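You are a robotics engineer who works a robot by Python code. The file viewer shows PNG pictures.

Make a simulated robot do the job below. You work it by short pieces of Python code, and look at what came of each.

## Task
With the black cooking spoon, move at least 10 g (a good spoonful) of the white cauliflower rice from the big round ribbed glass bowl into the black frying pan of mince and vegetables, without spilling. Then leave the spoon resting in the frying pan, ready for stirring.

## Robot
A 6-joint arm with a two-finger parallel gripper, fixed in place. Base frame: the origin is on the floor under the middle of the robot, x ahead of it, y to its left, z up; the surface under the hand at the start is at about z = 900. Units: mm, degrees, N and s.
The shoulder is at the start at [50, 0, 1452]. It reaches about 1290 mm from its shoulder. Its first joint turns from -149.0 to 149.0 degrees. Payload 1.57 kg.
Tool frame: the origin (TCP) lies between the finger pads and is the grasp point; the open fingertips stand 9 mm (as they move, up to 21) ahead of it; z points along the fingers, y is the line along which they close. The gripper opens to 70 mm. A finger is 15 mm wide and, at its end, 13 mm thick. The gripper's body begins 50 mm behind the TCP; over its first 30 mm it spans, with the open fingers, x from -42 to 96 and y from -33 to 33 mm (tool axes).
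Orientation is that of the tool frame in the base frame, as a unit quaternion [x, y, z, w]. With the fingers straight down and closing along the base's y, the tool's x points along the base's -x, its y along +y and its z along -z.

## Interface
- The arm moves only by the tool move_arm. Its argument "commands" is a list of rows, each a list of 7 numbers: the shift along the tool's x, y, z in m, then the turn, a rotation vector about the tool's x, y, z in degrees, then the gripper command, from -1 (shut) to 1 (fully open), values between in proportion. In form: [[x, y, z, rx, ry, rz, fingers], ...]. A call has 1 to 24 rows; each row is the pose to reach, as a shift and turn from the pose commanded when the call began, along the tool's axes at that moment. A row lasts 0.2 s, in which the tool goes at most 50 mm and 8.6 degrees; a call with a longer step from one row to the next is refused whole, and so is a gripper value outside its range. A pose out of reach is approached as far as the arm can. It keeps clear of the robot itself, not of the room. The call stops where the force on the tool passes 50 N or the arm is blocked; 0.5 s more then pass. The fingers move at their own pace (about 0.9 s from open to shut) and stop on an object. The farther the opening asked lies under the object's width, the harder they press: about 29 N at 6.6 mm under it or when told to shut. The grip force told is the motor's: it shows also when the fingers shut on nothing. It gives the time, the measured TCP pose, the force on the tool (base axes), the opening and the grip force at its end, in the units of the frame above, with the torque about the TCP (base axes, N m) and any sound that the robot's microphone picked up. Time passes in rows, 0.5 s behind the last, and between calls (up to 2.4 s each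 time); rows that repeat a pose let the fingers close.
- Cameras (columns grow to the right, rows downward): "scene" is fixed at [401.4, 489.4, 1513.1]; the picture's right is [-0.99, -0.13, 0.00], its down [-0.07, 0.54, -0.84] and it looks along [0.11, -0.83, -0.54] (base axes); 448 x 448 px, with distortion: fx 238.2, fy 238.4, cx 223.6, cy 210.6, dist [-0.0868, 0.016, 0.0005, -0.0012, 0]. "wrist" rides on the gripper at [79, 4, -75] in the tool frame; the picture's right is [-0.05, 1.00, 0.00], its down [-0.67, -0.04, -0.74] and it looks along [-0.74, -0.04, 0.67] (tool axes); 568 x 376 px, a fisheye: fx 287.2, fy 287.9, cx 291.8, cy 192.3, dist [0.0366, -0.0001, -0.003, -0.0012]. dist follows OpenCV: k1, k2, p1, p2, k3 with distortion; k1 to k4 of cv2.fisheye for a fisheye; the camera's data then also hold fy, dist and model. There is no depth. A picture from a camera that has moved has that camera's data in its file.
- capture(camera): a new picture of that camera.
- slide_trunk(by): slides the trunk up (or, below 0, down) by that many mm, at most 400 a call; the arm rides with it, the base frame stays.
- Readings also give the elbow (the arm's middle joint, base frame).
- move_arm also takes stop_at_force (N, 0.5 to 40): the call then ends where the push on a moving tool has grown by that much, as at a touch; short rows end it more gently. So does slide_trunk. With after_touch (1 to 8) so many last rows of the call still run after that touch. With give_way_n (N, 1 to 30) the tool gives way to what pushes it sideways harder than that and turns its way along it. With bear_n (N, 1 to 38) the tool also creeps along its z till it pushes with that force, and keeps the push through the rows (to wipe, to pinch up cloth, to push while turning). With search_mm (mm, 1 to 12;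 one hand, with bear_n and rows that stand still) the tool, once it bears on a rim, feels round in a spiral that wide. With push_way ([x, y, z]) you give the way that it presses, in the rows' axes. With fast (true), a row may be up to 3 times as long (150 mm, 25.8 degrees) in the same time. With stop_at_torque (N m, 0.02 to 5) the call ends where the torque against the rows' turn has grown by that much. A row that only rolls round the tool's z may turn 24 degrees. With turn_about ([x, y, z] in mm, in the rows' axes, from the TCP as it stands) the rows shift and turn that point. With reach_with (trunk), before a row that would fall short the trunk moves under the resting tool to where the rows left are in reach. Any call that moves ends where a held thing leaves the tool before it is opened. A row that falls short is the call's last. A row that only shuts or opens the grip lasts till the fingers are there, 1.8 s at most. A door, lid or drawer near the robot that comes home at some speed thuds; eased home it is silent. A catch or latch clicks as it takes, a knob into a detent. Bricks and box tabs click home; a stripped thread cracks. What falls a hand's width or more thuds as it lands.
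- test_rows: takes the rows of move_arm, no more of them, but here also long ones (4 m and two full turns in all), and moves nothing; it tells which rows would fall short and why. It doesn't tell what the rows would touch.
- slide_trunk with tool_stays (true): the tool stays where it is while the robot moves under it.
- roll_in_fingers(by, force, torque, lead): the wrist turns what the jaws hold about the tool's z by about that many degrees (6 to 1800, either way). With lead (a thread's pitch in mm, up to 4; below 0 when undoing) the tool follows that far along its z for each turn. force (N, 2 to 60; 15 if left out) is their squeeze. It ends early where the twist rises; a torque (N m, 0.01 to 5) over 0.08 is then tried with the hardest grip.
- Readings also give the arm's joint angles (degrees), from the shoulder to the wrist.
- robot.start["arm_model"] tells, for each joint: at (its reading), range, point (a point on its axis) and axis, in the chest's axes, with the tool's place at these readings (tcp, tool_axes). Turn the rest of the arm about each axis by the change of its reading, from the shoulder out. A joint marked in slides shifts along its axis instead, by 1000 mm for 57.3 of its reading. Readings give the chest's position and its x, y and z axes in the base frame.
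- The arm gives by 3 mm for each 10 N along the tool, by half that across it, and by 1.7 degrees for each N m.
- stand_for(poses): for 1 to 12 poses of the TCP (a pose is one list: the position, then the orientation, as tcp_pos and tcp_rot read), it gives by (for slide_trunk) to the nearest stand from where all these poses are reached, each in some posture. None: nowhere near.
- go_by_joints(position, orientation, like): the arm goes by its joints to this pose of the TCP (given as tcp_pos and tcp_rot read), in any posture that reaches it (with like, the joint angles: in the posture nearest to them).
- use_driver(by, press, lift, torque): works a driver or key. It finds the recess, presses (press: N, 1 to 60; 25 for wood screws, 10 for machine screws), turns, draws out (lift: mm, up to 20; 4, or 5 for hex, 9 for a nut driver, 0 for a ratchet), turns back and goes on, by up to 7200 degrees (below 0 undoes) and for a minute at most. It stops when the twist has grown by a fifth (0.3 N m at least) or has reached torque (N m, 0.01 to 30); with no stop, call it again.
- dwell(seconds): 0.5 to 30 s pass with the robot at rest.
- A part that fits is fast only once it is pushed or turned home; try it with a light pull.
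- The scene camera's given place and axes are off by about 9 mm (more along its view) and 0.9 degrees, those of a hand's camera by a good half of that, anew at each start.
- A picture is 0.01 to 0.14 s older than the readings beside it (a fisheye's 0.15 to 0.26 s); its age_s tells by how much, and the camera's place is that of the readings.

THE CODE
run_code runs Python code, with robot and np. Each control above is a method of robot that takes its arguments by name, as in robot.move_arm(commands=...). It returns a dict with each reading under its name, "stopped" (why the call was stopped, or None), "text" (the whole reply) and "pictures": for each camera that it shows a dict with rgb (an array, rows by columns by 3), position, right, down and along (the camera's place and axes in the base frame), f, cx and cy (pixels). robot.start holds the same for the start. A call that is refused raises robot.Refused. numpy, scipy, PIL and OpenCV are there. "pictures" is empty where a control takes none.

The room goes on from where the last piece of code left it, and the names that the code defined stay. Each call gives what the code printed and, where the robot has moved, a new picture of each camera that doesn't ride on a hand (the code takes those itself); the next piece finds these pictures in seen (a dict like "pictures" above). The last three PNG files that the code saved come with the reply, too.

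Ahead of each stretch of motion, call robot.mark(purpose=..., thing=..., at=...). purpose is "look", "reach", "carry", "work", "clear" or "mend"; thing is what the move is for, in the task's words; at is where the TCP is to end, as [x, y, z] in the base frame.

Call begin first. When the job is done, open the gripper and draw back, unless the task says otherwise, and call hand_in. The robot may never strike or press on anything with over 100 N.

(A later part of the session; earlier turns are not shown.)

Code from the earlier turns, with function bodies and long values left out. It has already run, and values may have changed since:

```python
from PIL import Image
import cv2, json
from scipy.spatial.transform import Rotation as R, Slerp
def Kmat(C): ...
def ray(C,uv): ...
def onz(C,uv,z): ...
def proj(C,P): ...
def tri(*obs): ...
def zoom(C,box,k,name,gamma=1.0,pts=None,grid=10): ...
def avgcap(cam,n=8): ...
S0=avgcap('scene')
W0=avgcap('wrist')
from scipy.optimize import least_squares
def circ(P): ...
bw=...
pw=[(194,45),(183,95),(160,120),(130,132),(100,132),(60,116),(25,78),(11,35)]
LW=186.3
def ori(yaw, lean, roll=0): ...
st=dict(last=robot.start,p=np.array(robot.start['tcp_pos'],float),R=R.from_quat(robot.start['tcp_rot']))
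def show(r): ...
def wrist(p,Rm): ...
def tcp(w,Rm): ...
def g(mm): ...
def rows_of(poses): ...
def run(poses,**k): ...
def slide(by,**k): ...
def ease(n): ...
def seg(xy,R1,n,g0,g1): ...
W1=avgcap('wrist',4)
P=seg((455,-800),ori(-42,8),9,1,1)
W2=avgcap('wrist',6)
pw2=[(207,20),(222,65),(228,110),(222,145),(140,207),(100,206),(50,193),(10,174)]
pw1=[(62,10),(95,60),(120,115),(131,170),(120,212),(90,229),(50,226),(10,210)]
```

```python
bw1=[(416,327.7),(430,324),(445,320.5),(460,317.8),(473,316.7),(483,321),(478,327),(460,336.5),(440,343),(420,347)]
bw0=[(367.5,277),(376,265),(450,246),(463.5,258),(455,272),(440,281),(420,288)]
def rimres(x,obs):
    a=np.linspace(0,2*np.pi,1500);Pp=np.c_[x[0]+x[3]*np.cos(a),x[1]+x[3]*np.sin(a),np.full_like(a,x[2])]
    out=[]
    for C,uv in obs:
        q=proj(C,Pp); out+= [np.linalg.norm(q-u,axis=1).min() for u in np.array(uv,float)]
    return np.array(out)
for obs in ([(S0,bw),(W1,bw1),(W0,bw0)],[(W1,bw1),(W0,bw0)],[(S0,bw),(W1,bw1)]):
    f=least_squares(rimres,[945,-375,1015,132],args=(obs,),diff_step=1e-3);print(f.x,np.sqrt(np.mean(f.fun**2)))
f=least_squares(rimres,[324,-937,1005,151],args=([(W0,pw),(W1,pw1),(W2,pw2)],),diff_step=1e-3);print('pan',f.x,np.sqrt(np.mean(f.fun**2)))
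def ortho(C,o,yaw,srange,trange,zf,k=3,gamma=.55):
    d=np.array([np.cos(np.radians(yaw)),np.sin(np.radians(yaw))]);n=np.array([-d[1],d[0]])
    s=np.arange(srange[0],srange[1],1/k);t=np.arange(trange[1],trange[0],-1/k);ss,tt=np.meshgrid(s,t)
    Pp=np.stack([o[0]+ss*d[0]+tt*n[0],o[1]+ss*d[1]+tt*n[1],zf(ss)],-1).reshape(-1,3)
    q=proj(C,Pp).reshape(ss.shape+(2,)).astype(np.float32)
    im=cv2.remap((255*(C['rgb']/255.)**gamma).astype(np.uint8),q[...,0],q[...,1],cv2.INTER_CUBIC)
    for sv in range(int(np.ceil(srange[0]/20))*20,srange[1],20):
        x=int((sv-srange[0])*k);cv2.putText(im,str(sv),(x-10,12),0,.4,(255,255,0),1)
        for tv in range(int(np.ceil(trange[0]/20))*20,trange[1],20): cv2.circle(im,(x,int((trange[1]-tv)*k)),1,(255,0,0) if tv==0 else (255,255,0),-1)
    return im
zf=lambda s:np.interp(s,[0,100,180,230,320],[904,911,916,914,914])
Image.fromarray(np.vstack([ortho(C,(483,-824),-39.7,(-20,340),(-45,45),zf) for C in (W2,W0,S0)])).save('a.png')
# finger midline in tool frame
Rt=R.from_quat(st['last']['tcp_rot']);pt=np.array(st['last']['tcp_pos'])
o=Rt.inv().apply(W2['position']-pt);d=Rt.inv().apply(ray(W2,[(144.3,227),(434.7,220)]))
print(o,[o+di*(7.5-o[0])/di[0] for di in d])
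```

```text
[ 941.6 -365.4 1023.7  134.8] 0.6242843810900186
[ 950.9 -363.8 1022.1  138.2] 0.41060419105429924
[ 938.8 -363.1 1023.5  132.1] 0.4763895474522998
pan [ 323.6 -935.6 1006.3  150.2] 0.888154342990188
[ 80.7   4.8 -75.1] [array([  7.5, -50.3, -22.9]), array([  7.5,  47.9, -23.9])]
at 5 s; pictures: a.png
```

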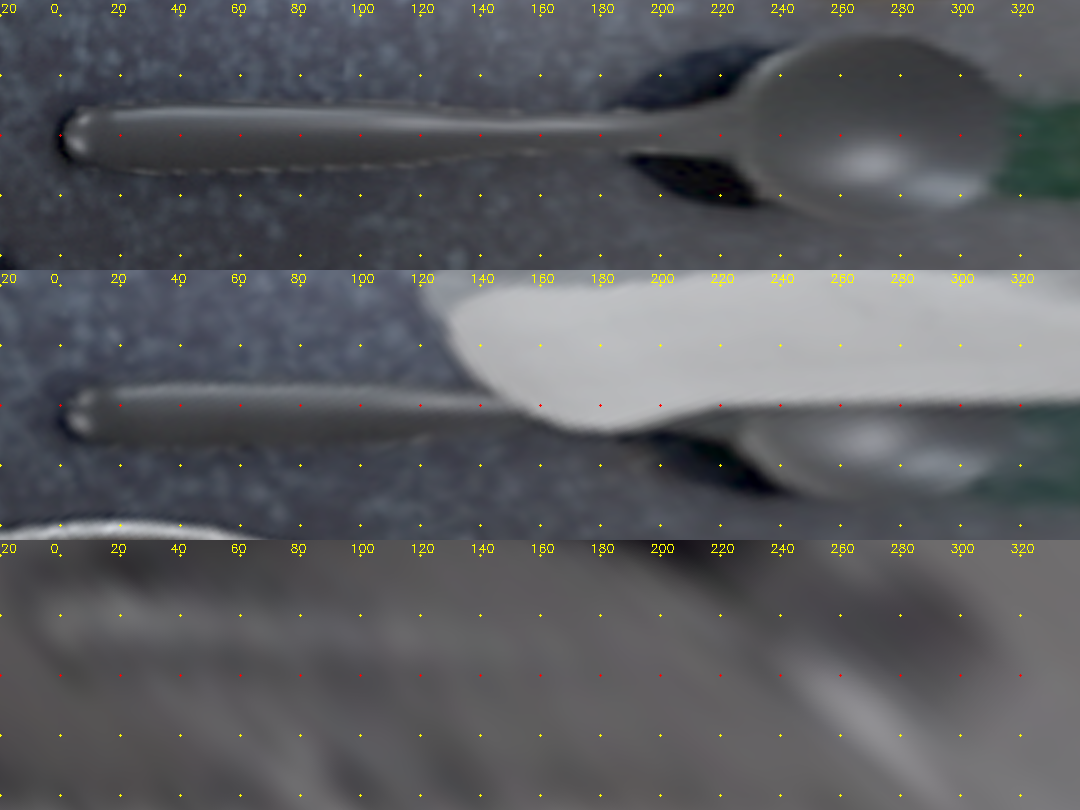

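```python
YAW=-39.0;AL=18
robot.mark(purpose='reach',thing='black cooking spoon',at=[554,-882,923])
P=seg((553.5,-881.3),ori(YAW,AL),6,1,g(46))
r=run(P)
W3=avgcap('wrist',4)
r=slide(962-st['p'][2])
W4=avgcap('wrist',6);S4=avgcap('scene',6)
zoom(W4,(0,0,568,376),2,'b.png',0.6,grid=50)
zoom(S4,(195,110,325,200),10,'c.png',0.6)
Image.fromarray(np.vstack([ortho(C,(483,-824),-39.7,(-20,340),(-45,45),zf) for C in (W2,W3,W4)])).save('a.png')
```

```text
{'stopped': None, 't': 6.4, 'tcp_pos': [553.3, -881.9, 1095.0], 'tcp_rot': [0.331, 0.931, -0.051, 0.144], 'contact_force': [0.2, -0.8, -0.3], 'wrist_torque': [0.0, -0.02, -0.02], 'opening': 45.7, 'grip_force': 0.1, 'joint angles': [61.5, 0.0, 13.8, 13.8, 6.9, -73.7, -23.4], 'chest position': [-0.7, 0.2, 1272.1]}
  > joints allow a turn about the tool's z of: [190.0, -140.0]
cmd [ 553.5 -881.3 1094.8] err [-0.2 -0.6  0.2] [ 0.3  0.3 -0.1]
{'stopped': None, 't': 8.4, 'tcp_pos': [554.1, -881.6, 961.8], 'tcp_rot': [0.33, 0.931, -0.053, 0.149], 'contact_force': [-0.7, 0.4, 0.2], 'wrist_torque': [0.0, 0.01, 0.0], 'opening': 45.7, 'grip_force': 0.1, 'joint angles': [61.5, 0.0, 13.8, 13.8, 7.1, -73.2, -23.5], 'chest position': [-0.2, 0.2, 1138.5]}
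at 8 s; pictures: scene, b.png, c.png, a.png
```

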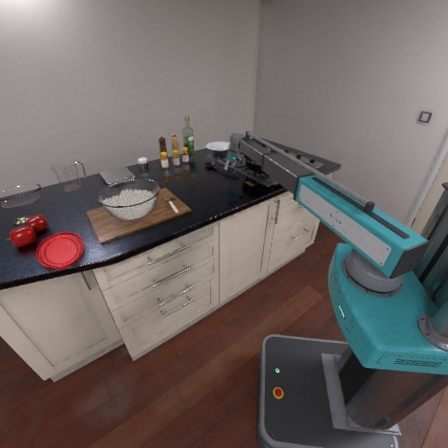

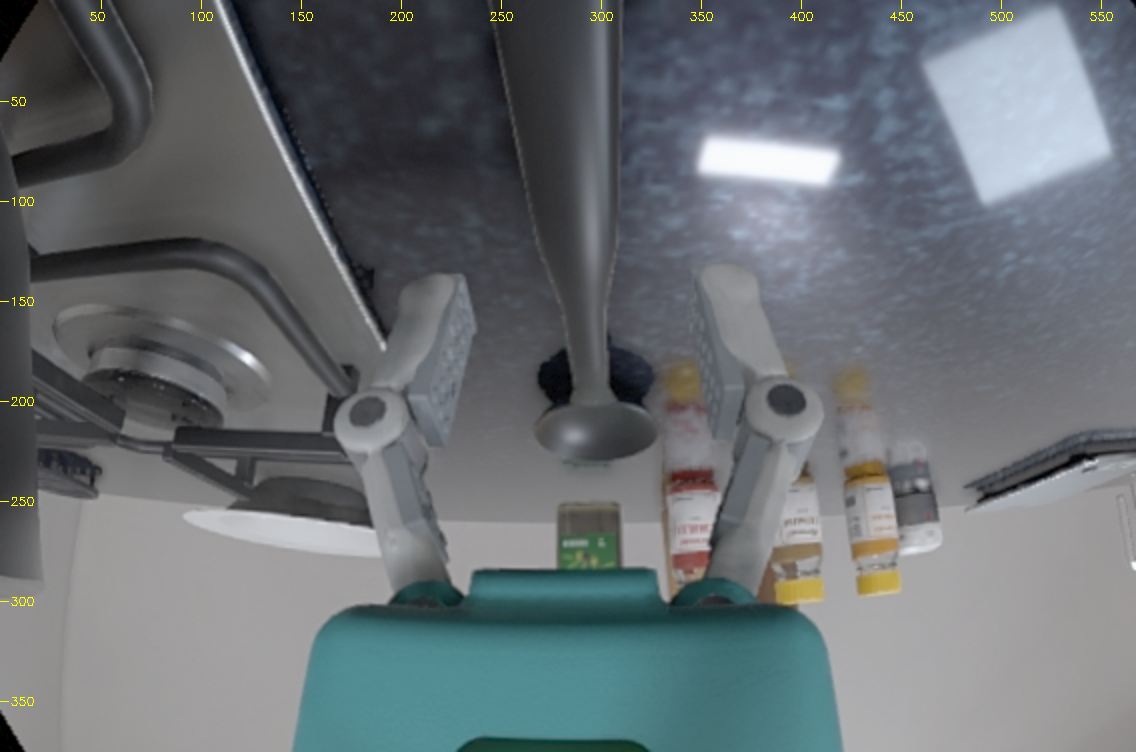

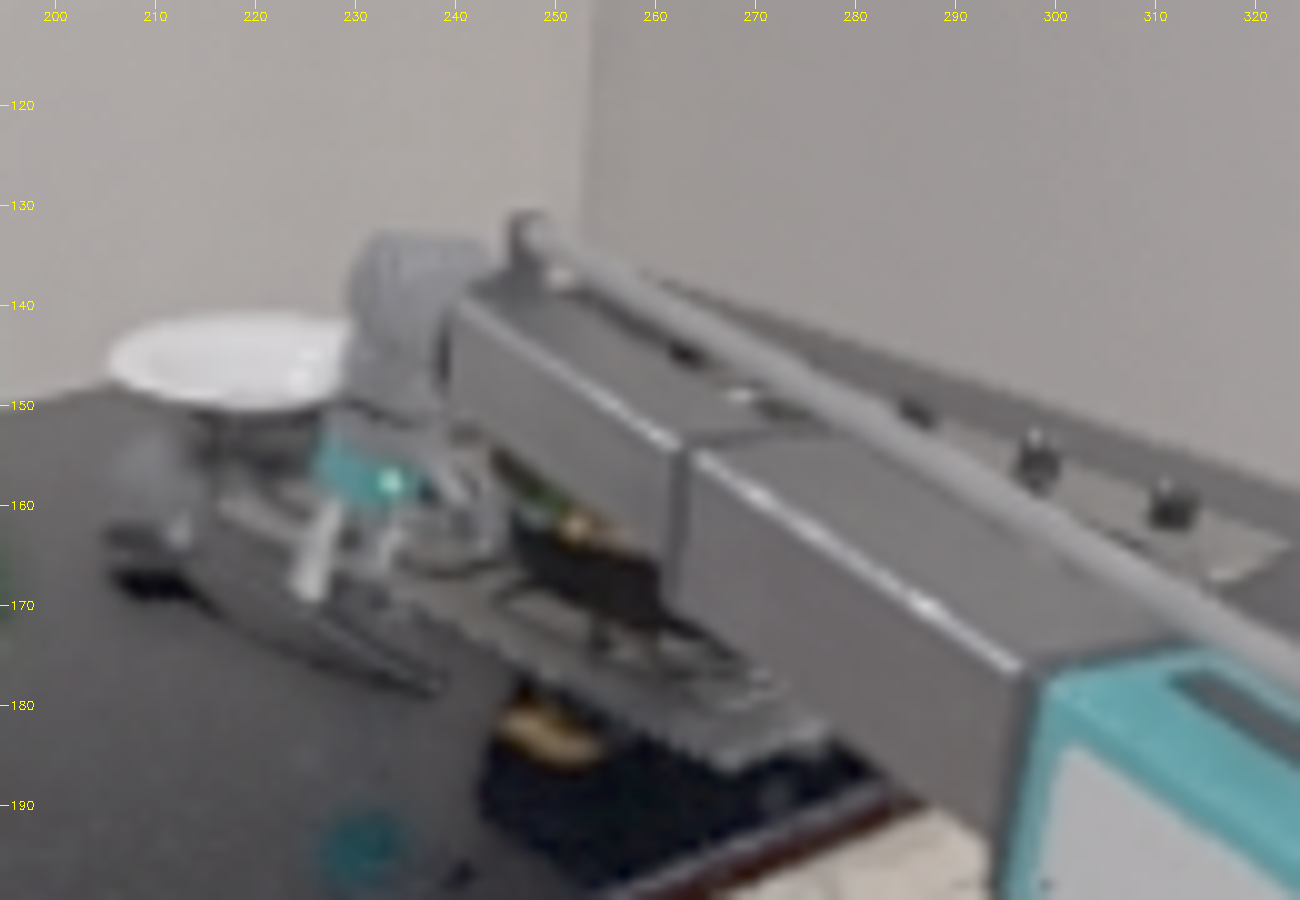

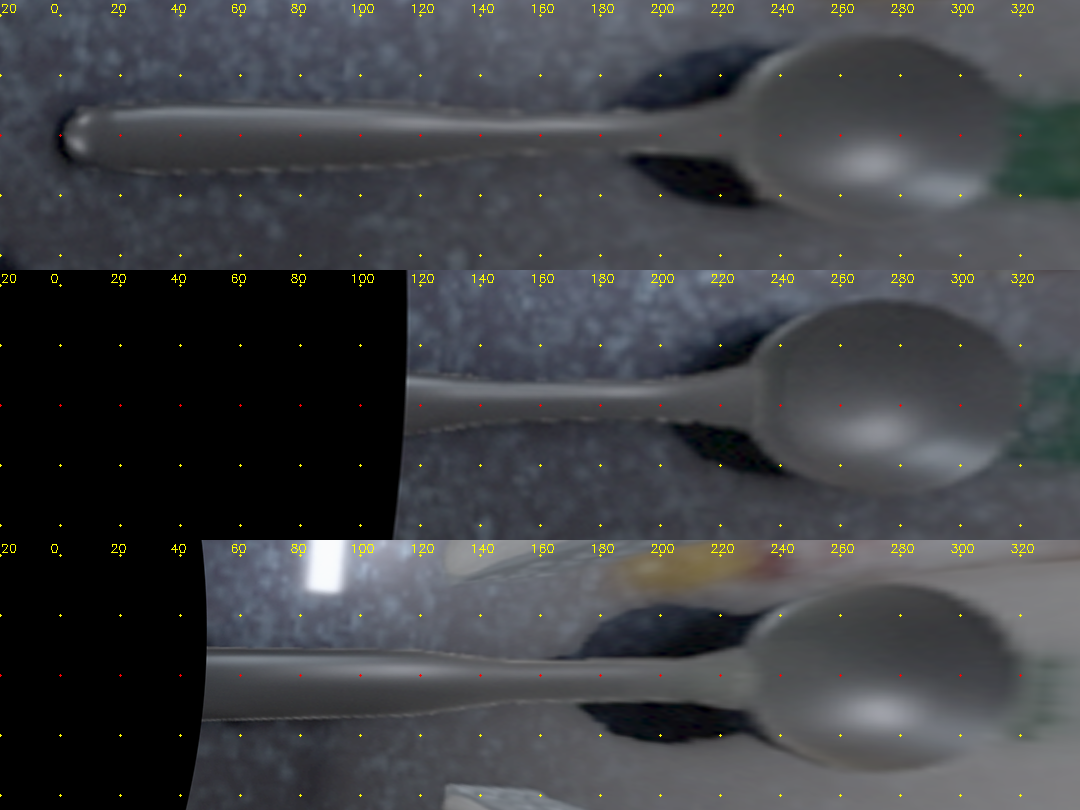

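```python
r=slide(923.5-961.8,stop_at_force=8)
if not r['stopped']:
    n=st['R'].apply([0,1,0]);p=st['p']-2.3*n;Rm=st['R']
    r=run([(p,Rm,g(36)),(p,Rm,g(26)),(p,Rm,-1),(p,Rm,-1)])
W5=avgcap('wrist',6)
zoom(W5,(0,0,568,376),2,'b.png',0.6,grid=50)
```

```text
{'stopped': None, 't': 11.4, 'tcp_pos': [554.0, -880.8, 924.4], 'tcp_rot': [0.33, 0.931, -0.053, 0.148], 'contact_force': [0.0, -0.3, -0.3], 'wrist_torque': [-0.02, -0.02, -0.02], 'opening': 45.7, 'grip_force': 0.0, 'joint angles': [61.5, 0.0, 13.8, 13.8, 7.1, -73.3, -23.5], 'chest position': [0.7, -0.7, 1101.0]}
{'stopped': None, 't': 12.9, 'tcp_pos': [551.8, -884.5, 925.4], 'tcp_rot': [0.33, 0.931, -0.053, 0.148], 'contact_force': [0.3, -0.2, 1.4], 'wrist_torque': [-0.02, -0.01, 0.05], 'opening': 22.9, 'grip_force': 29.0, 'joint angles': [61.6, 0.0, 13.8, 13.8, 7.2, -73.3, -23.6], 'chest position': [0.6, -0.6, 1101.0]}
  > mean force: [0.09, 0.15, 0.78]
  > joints allow a turn about the tool's z of: [190.0, -140.0]
cmd [ 552.1 -883.1  923.7] err [-0.3 -1.4  1.7] [-0.1 -0.  -0. ]
at 13 s; pictures: scene, b.png
```

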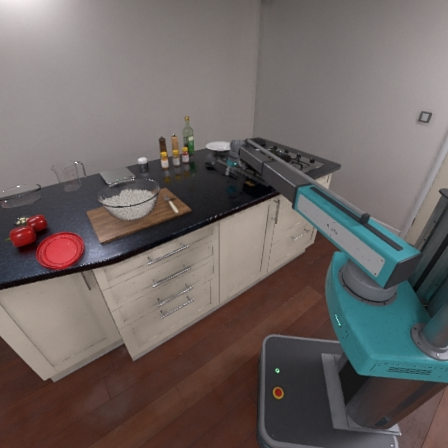

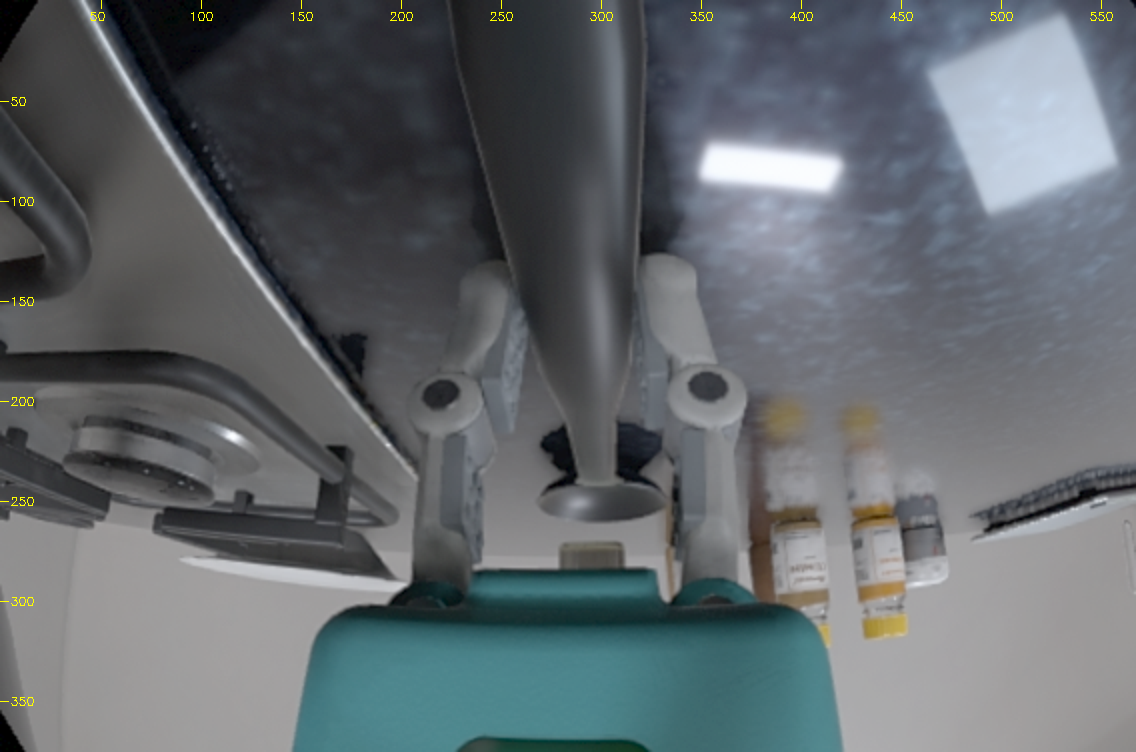

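```python
robot.mark(purpose='carry',thing='black cooking spoon',at=[740,-282,1100])
r=slide(1295-1101)
W6=avgcap('wrist',6)
zoom(W6,(0,0,568,376),2,'a.png',0.6,grid=50)
if not r['stopped'] and r['opening']>18:
    P=seg((690,-470),ori(-28,AL-12),13,-1,-1)
    print(robot.test_rows(commands=rows_of(P))['text'])
    r=run(P)
    W7=avgcap('wrist',8)
    zoom(W7,(0,0,568,376),2,'b.png',0.8,grid=50)
```

```text
{'stopped': None, 't': 15.5, 'tcp_pos': [552.8, -884.5, 1119.5], 'tcp_rot': [0.331, 0.931, -0.053, 0.147], 'contact_force': [0.7, 0.2, -0.6], 'wrist_torque': [0.02, -0.02, 0.0], 'opening': 22.9, 'grip_force': 29.1, 'joint angles': [61.6, 0.0, 13.8, 13.8, 7.1, -73.4, -23.6], 'chest position': [0.3, -0.1, 1297.0]}
every row is in reach
{'stopped': None, 't': 16.6, 'tcp_pos': [580.3, -798.8, 1116.0], 'tcp_rot': [0.312, 0.94, -0.044, 0.128], 'contact_force': [-0.2, 0.1, -1.0], 'wrist_torque': [0.04, 0.03, -0.04], 'opening': 22.9, 'grip_force': 29.0, 'joint angles': [57.4, 0.0, 12.4, 12.4, 5.5, -75.4, -21.4], 'chest position': [0.0, -1.5, 1295.7]}
  > out of reach, approached as far as the arm can: row 4 (row 4: the arm can't take that pose from this posture; short by 24.0 mm and 1.0 degrees)
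  > joints allow a turn about the tool's z of: [190.0, -150.0]
cmd [ 690.  -470.  1111.6] err [-109.7 -328.8    4.4] [-5.3 -8.  -8.7]
at 17 s; pictures: scene, a.png, b.png
```

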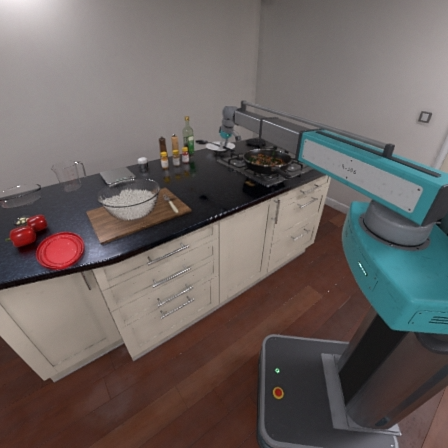

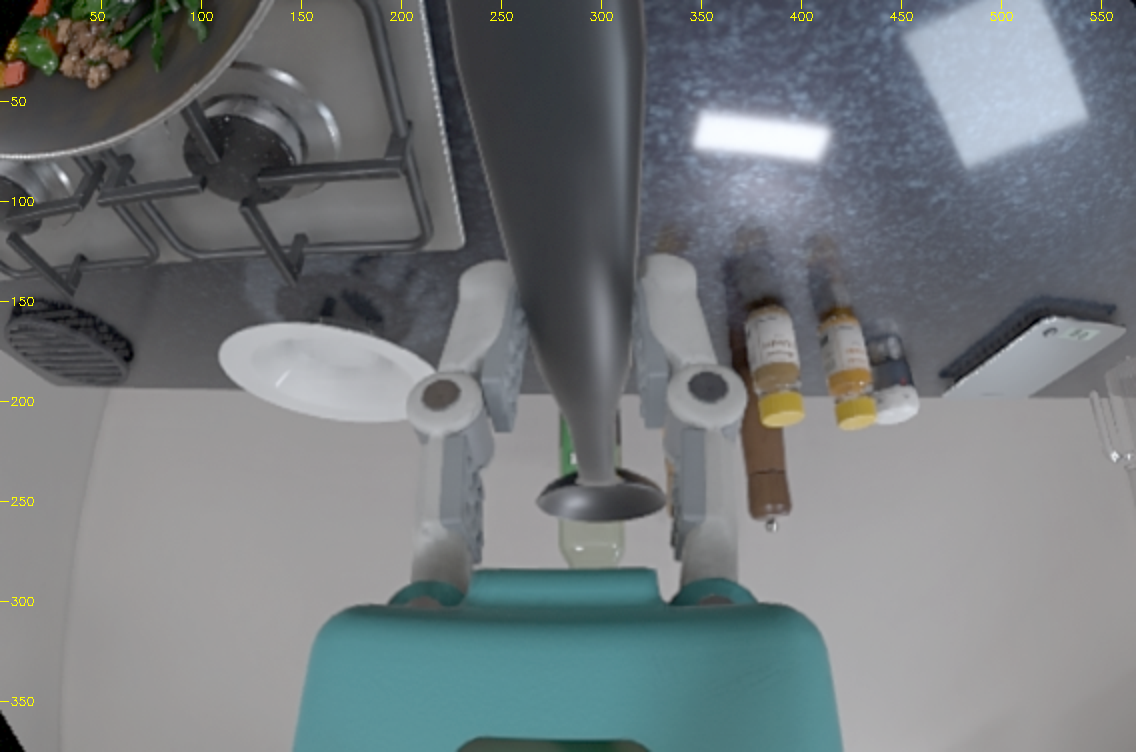

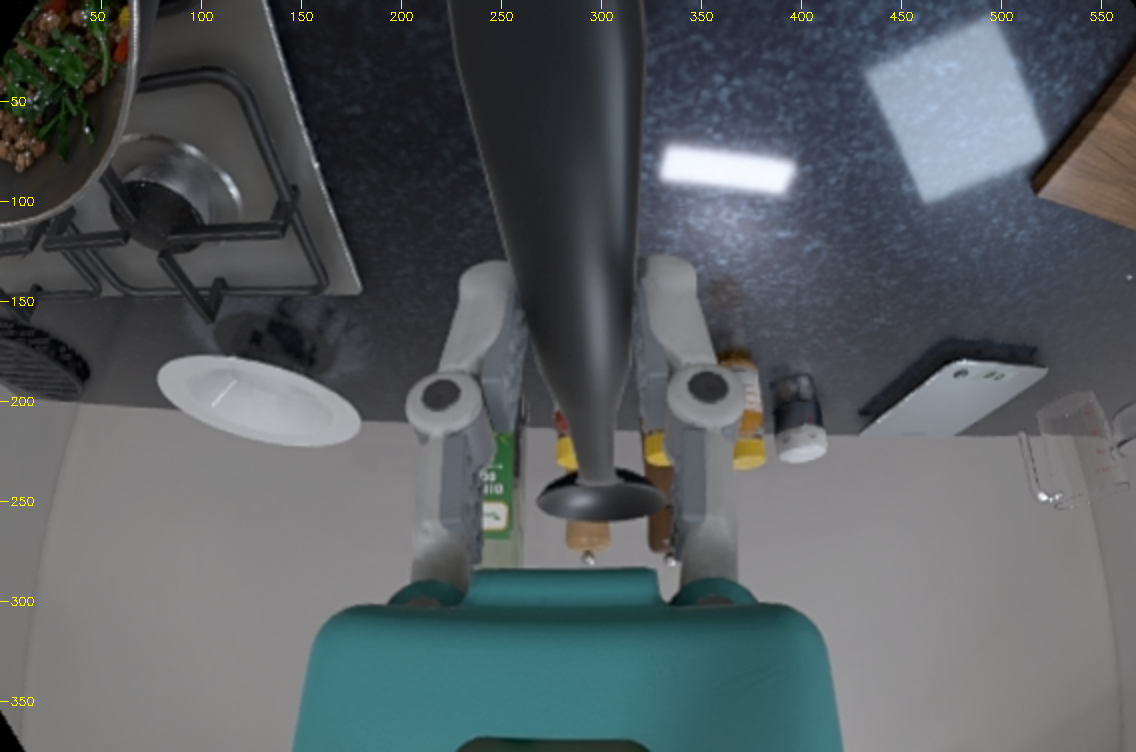

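```python
r=robot.capture(camera='wrist');print(r['text']); print({k:v for k,v in r.items() if k not in ('pictures','text')})
st['p']=np.array(st['last']['tcp_pos'],float);st['R']=R.from_quat(st['last']['tcp_rot'])
print([ (np.round(p,1).tolist(),np.round(Rm.as_quat(),3).tolist()) for p,Rm,_ in P[:5]])
def ok(poses): return robot.test_rows(commands=rows_of(poses))['text'].startswith('every')
for off in ([0,0],[0,40],[0,200],[150,0]):
    print(off,''.join('#' if ok([(st['p']+[off[0],off[1],dz],st['R'],-1)]) else '.' for dz in np.arange(-8,8.1,.5)))
print(robot.test_rows(commands=rows_of([(st['p']+[0,200,8],st['R'],-1)])))
```

```text
taken
{'stopped': None, 'taken': ''}
[([558.5, -864.1, 1119.2], [0.326, 0.933, -0.05, 0.143]), ([566.9, -839.3, 1118.5], [0.321, 0.936, -0.048, 0.137]), ([577.1, -809.2, 1117.7], [0.314, 0.939, -0.045, 0.13]), ([588.8, -774.5, 1116.8], [0.307, 0.943, -0.042, 0.122]), ([601.6, -736.5, 1115.9], [0.299, 0.947, -0.038, 0.114])]
[0, 0] ........############.............
[0, 40] ........##########...............
[0, 200] .........########................
[150, 0] ........#########................
{'stopped': None, 'text': "would fall short: row 1 (row 1: the arm can't take that pose from this posture; short by 170.0 mm and 0.0 degrees; no clear posture reaches the last pose from here; with reach_with the robot looks for a place from which the rows are in reach)", 'would fall short': "row 1 (row 1: the arm can't take that pose from this posture; short by 170.0 mm and 0.0 degrees; no clear posture reaches the last pose from here; with reach_with the robot looks for a place from which the rows are in reach)", 'pictures': {}}
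at 17 s; pictures: scene
```

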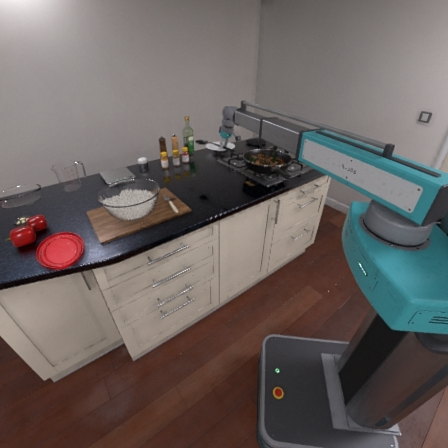

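```python
def band(poses):
    dzs=np.arange(-5,5.1,.5);m=np.array([ok([(p+[0,0,dz],Rm,gr) for p,Rm,gr in poses]) for dz in dzs])
    print('band',''.join('#' if x else '.' for x in m))
    assert m.sum()>=4,'band too narrow'
    return float(dzs[m].mean())
def run(poses,**k):
    dz=band(poses)
    r=robot.move_arm(commands=rows_of([(p+[0,0,dz],Rm,gr) for p,Rm,gr in poses]),**k);st['last']=r
    r['bad']=bool(r['stopped']) or 'out of reach' in r['text']
    if r['bad']: st['p']=np.array(r['tcp_pos'],float);st['R']=R.from_quat(r['tcp_rot'])
    else: st['p']=np.array(poses[-1][0],float);st['R']=poses[-1][1]
    show(r);print('cmd',st['p'],'err',np.array(r['tcp_pos'])-st['p'],(R.from_quat(r['tcp_rot'])*st['R'].inv()).as_rotvec(degrees=True));return r
robot.mark(purpose='carry',thing='black cooking spoon',at=[740,-282,1110])
r=run(seg((690,-440),ori(-28,AL-14),11,-1,-1))
W7=avgcap('wrist',8)
zoom(W7,(0,0,568,376),2,'b.png',0.9,grid=50)
```

```text
band ....#######..........
{'stopped': 'stopped in row 10: the held thing left the tool; the commanded pose is now the measured one', 't': 18.9, 'tcp_pos': [682.8, -470.1, 1110.2], 'tcp_rot': [0.248, 0.968, -0.012, 0.041], 'contact_force': [0.7, 0.2, -0.4], 'wrist_torque': [-0.01, 0.03, 0.0], 'opening': 0.0, 'grip_force': 23.8, 'joint angles': [36.8, 0.0, 8.4, 8.4, 0.5, -85.1, -8.1], 'chest position': [0.1, -1.1, 1295.6]}
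  > out of reach, approached as far as the arm can: row 10 (row 10: the arm can't take that pose from this posture; short by 10.0 mm and 0.0 degrees)
  > joints allow a turn about the tool's z of: [180.0, -160.0]
  > stopped in row 10: the held thing left the tool; the commanded pose is now the measured one
cmd [ 682.8 -470.1 1110.2] err [0. 0. 0.] [0. 0. 0.]
at 19 s; pictures: scene, b.png
```

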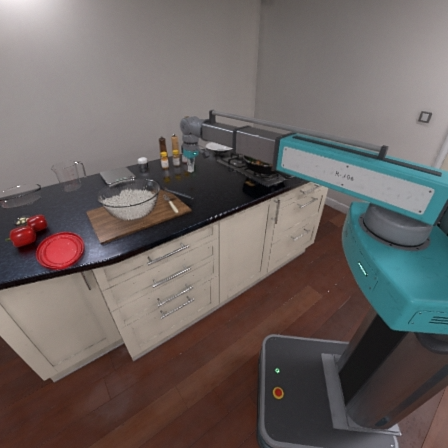

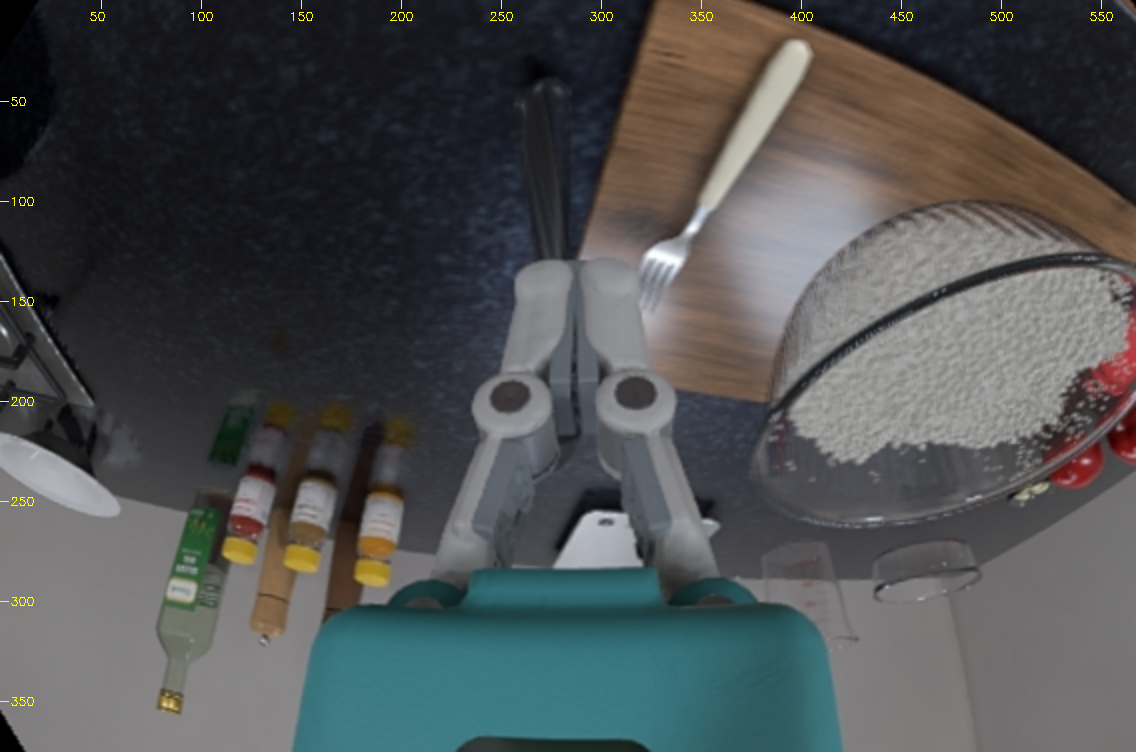

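```python
W7=avgcap('wrist',10);S7=avgcap('scene',12)
zoom(S7,(130,165,215,225),14,'a.png',0.55)
zoom(W7,(220,20,360,260),4,'b.png',0.5,grid=20)
zoom(W6,(190,100,390,280),5,'c.png',0.7,grid=20)
```

```text
at 19 s; pictures: a.png, b.png, c.png
```

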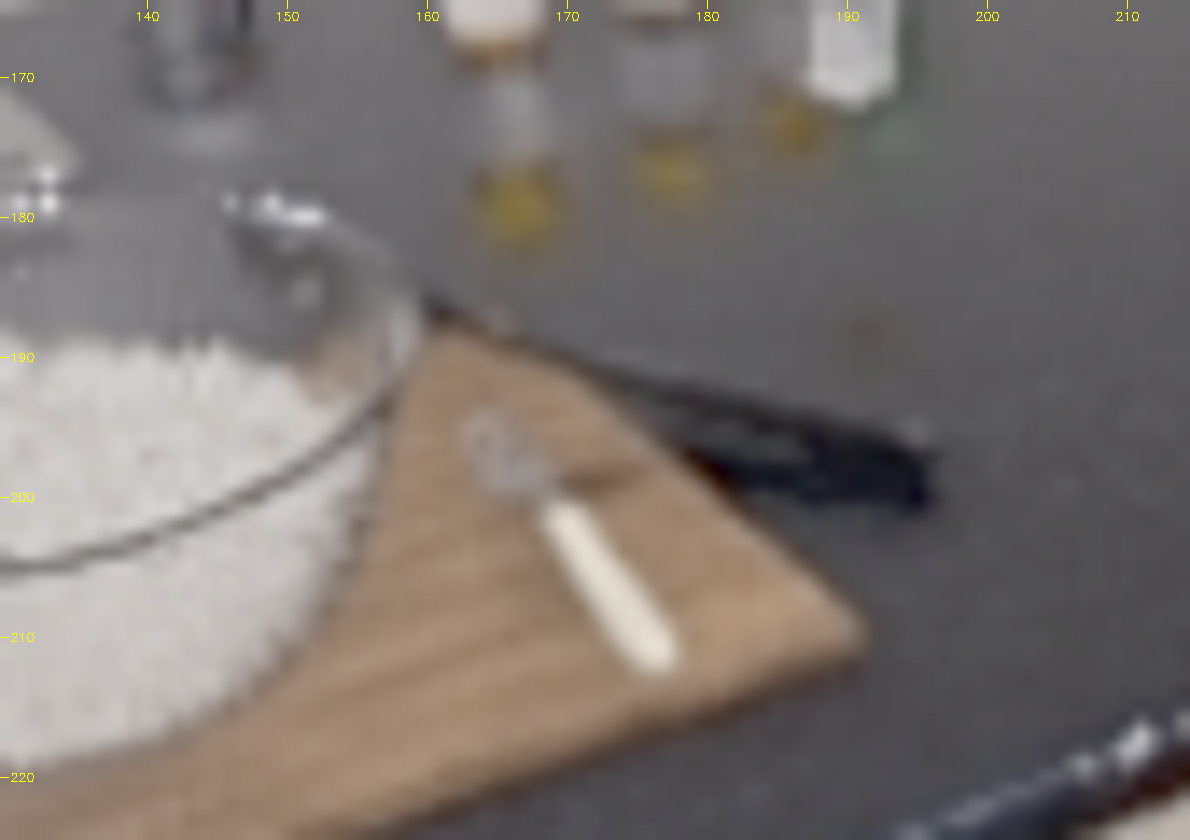

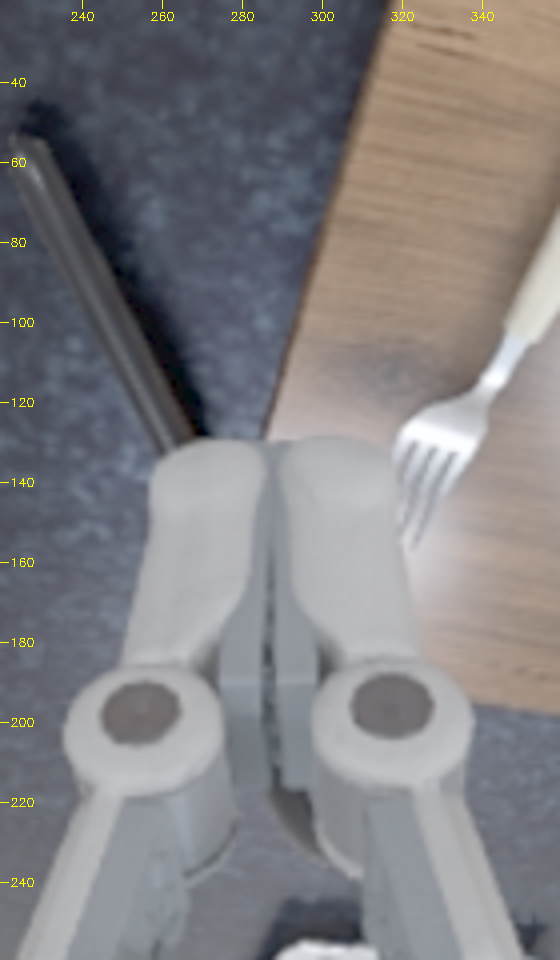

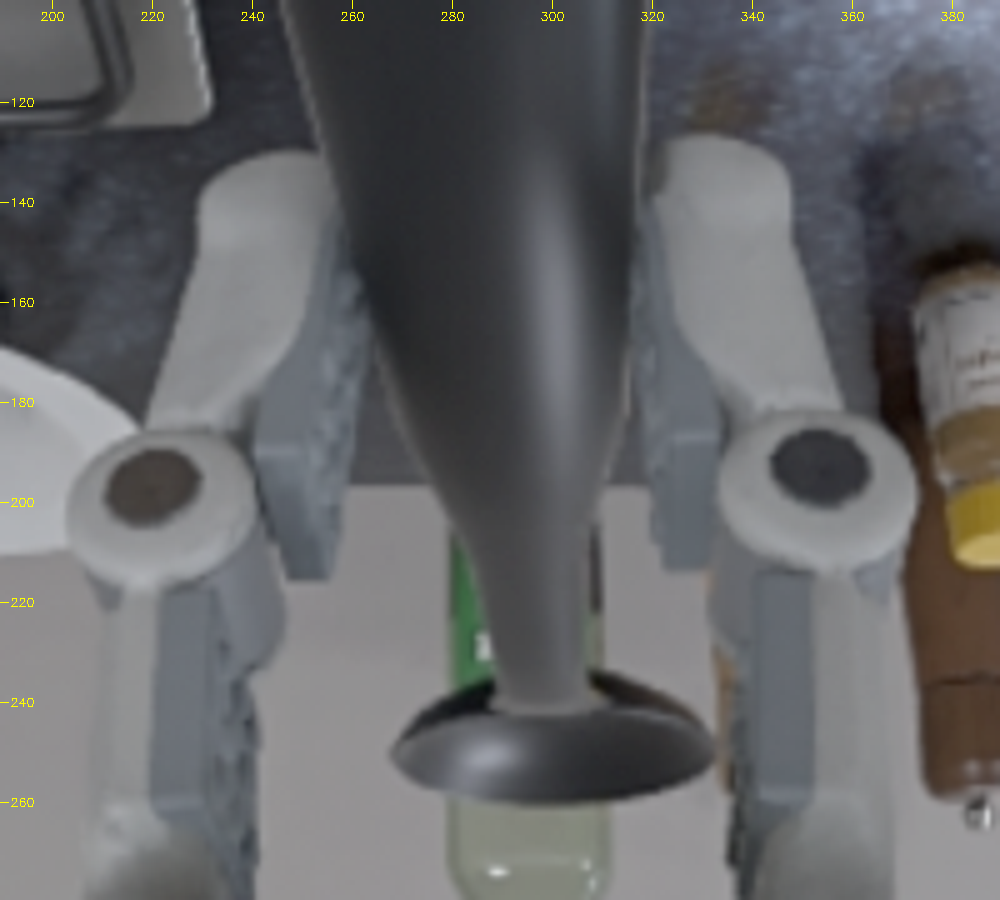

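```python
W8=avgcap('wrist',10);S8=avgcap('scene',16)
zoom(S8,(135,170,205,215),18,'a.png',0.55)
zoom(W8,(190,20,360,260),4,'b.png',0.5,grid=20)
print('end',tri((S8,(195.5,196)),(W8,(226,54))))
for z in (905,915,925): print(z,onz(W8,[(226,54),(264,130),(295,228)],z).round(0).tolist(),onz(S8,[(195.5,196),(172,190.5),(160,186),(147,181)],z).round(0).tolist())
print('board',onz(W8,[(316,22),(285,128),(338,194),(385,200)],912))
d=np.abs(S8['rgb'].astype(int)-S0['rgb']).clip(0,60)*4
Image.fromarray(d.astype(np.uint8)).crop((0,110,260,280)).resize((1040,680)).save('c.png')
```

```text
end (array([ 685.2, -544.6,  914.4]), [1.8, 1.8])
905 [[686.0, -549.0, 905.0], [792.0, -577.0, 905.0], [1019.0, -669.0, 905.0]] [[692.0, -561.0, 905.0], [833.0, -604.0, 905.0], [918.0, -647.0, 905.0], [1018.0, -700.0, 905.0]]
915 [[683.0, -544.0, 915.0], [786.0, -571.0, 915.0], [1004.0, -660.0, 915.0]] [[687.0, -544.0, 915.0], [826.0, -586.0, 915.0], [909.0, -629.0, 915.0], [1008.0, -680.0, 915.0]]
925 [[680.0, -540.0, 925.0], [779.0, -566.0, 925.0], [989.0, -651.0, 925.0]] [[682.0, -527.0, 925.0], [819.0, -568.0, 925.0], [901.0, -610.0, 925.0], [998.0, -661.0, 925.0]]
board [[ 703.1 -455.   912. ]
 [ 798.5 -549.6  912. ]
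 [ 954.1 -551.1  912. ]
 [1012.  -490.5  912. ]]
at 19 s; pictures: a.png, b.png, c.png
```

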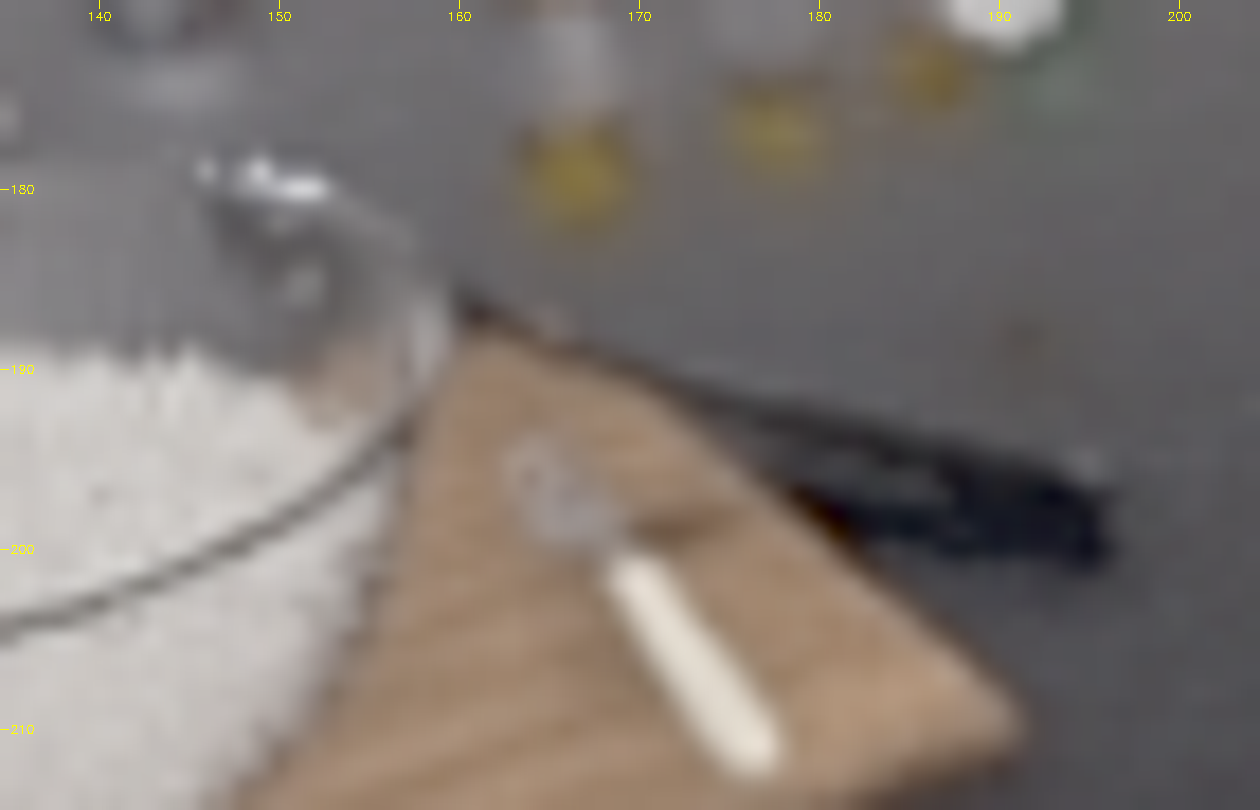

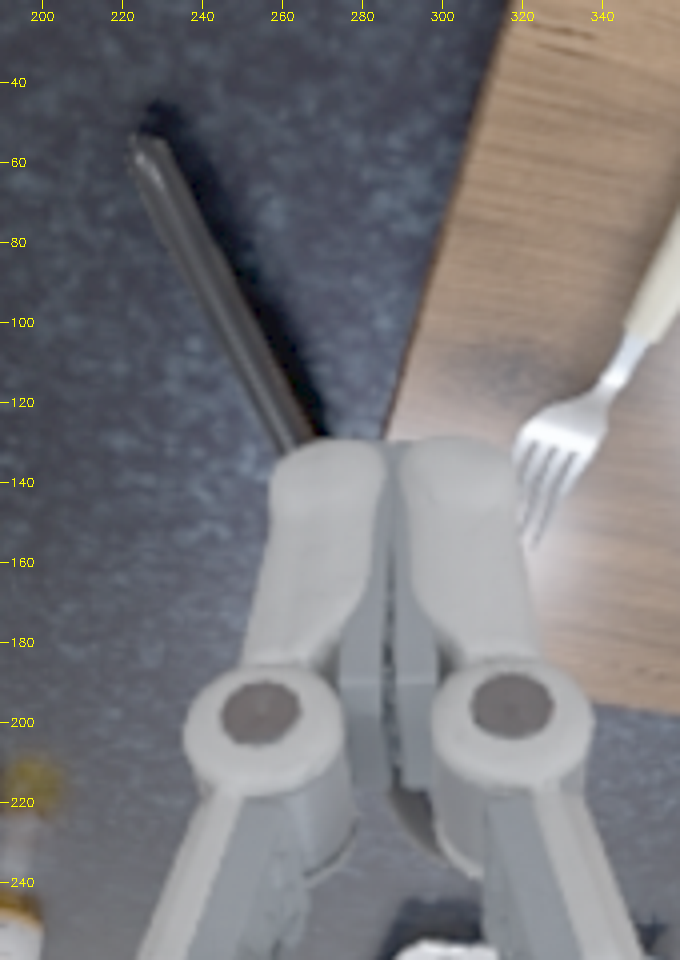

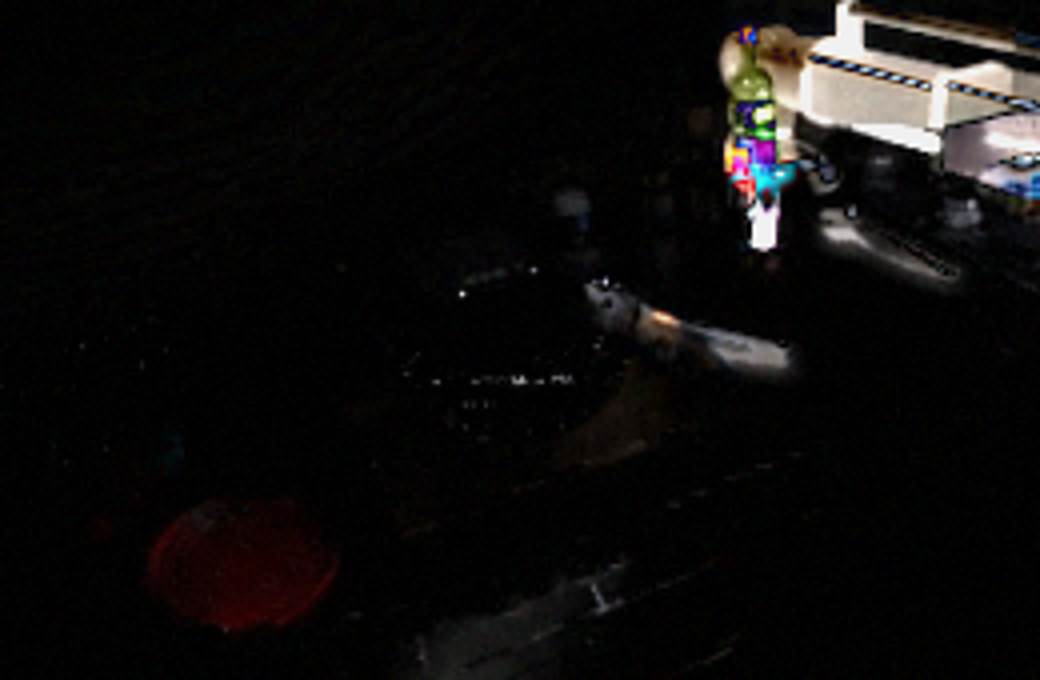

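```python
robot.mark(purpose='mend',thing='black cooking spoon',at=[700,-550,1110])
P=seg((690,-497),ori(-24,3),5,-0.6,1)
r=run(P)
W9=avgcap('wrist',10)
zoom(W9,(0,0,568,376),2,'a.png',0.7,grid=50)
zoom(W9,(200,20,380,260),4,'b.png',0.5,grid=20)
```

```text
band .....#########.......
{'stopped': None, 't': 21.0, 'tcp_pos': [689.1, -498.8, 1108.5], 'tcp_rot': [0.207, 0.978, -0.005, 0.027], 'contact_force': [-0.3, 0.7, -0.5], 'wrist_torque': [0.01, 0.0, 0.01], 'opening': 69.3, 'grip_force': 0.1, 'joint angles': [38.1, 0.0, 9.2, 9.2, 0.9, -87.0, -14.2], 'chest position': [0.0, -1.3, 1295.6]}
  > joints allow a turn about the tool's z of: [180.0, -150.0]
cmd [ 690.  -497.  1109.8] err [-0.9 -1.8 -1.3] [ 0.  -0.2  0.1]
at 21 s; pictures: scene, a.png, b.png
```

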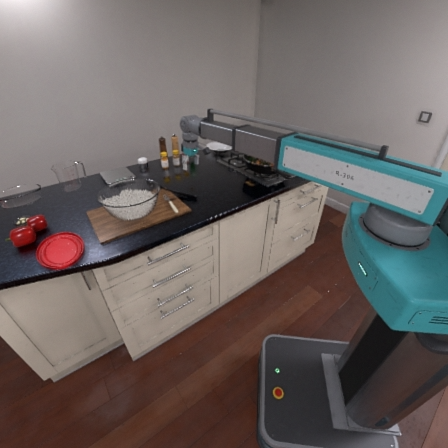

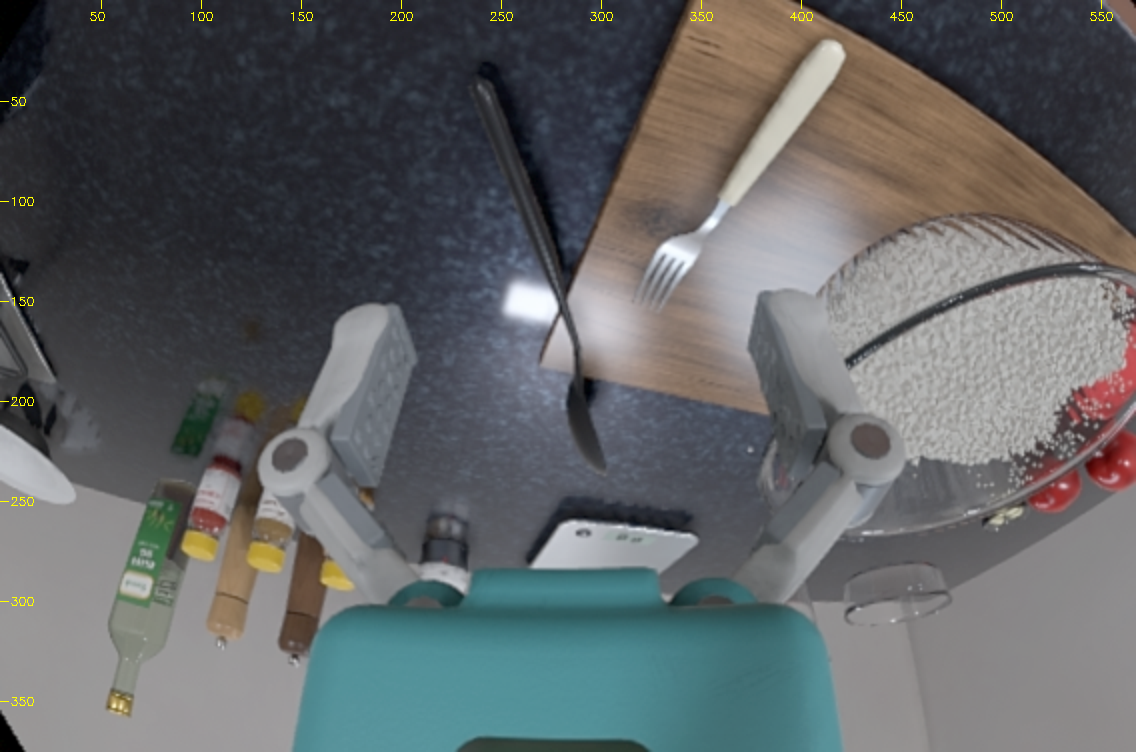

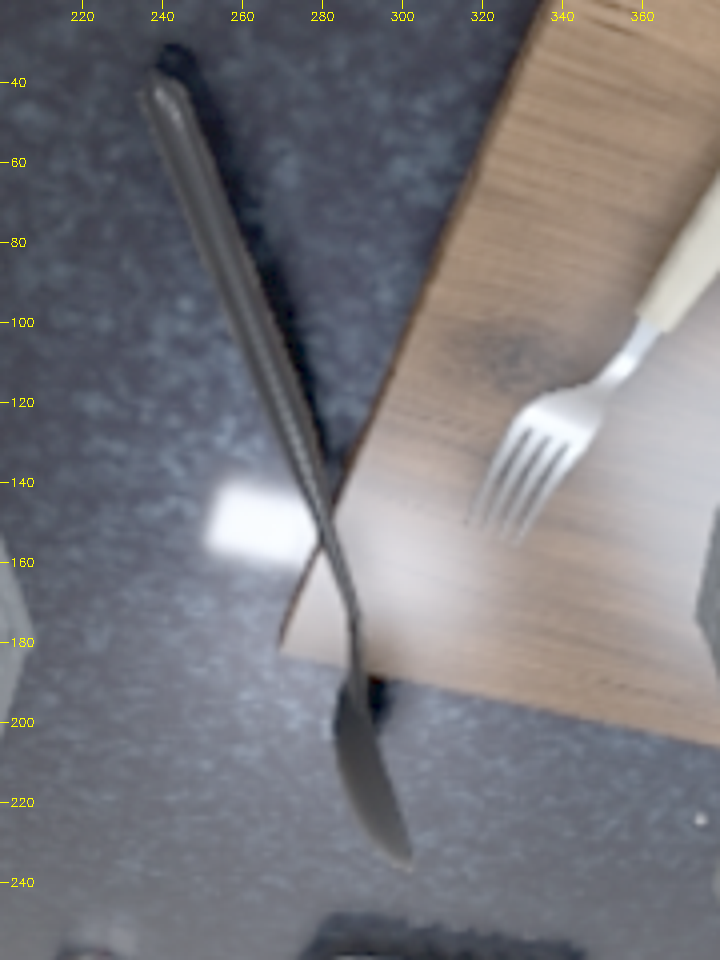

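```python
print('end',tri((S8,(195.5,196)),(W8,(226,54)),(W9,(239.5,38))))
print('corner',tri((S0,(165,187.5)),(W0,(317.5,228)),(W9,(269.5,182.5))))
for z in (910,916,922): print(z,onz(W9,[(239.5,38),(248,60),(256.5,80),(264,100),(271,120),(277.5,140),(287.7,172),(289,195),(301.5,236)],z).round(0).tolist())
print('jars',onz(W9,[(117,228),(148,238),(222,270)],900).round(0).tolist(),'scale',onz(W9,[(281,259),(348,267)],915).round(0).tolist())
bw7=[(378,214),(400,190),(430,166),(470,145),(510,133),(545,129),(376,240),(400,257),(440,263),(480,256),(520,240)]
bw9=[(425,180),(460,158),(500,141),(540,133),(565,139),(440,267),(480,261),(520,244),(550,224)]
zoom(W8,(368,90,568,280),5,'a.png',0.9,pts=bw7,grid=20)
zoom(W9,(368,90,568,280),5,'b.png',0.9,pts=bw9,grid=20)
f=least_squares(rimres,[945,-375,1015,132],args=([(S0,bw),(W1,bw1),(W0,bw0),(W8,bw7),(W9,bw9)],),diff_step=1e-3);print(f.x,np.sqrt(np.mean(f.fun**2)))
```

```text
end (array([ 684.7, -547.2,  912.5]), [3.0, 1.6, 2.8])
corner (array([ 882.1, -630.7,  907.3]), [0.9, 0.5, 1.3])
910 [[683.0, -550.0, 910.0], [708.0, -555.0, 910.0], [732.0, -560.0, 910.0], [757.0, -566.0, 910.0], [785.0, -573.0, 910.0], [816.0, -581.0, 910.0], [873.0, -597.0, 910.0], [919.0, -619.0, 910.0], [1040.0, -655.0, 910.0]]
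916 [[682.0, -548.0, 916.0], [705.0, -553.0, 916.0], [729.0, -558.0, 916.0], [754.0, -563.0, 916.0], [781.0, -570.0, 916.0], [811.0, -578.0, 916.0], [867.0, -594.0, 916.0], [913.0, -615.0, 916.0], [1031.0, -651.0, 916.0]]
922 [[680.0, -546.0, 922.0], [703.0, -551.0, 922.0], [726.0, -555.0, 922.0], [751.0, -561.0, 922.0], [777.0, -568.0, 922.0], [807.0, -576.0, 922.0], [862.0, -591.0, 922.0], [906.0, -612.0, 922.0], [1021.0, -646.0, 922.0]]
jars [[864.0, -1003.0, 900.0], [925.0, -964.0, 900.0], [1122.0, -912.0, 900.0]] scale [[1101.0, -732.0, 915.0], [1213.0, -619.0, 915.0]]
[ 942.9 -364.5 1023.9  135.4] 1.0578907425950073
at 21 s; pictures: a.png, b.png
```

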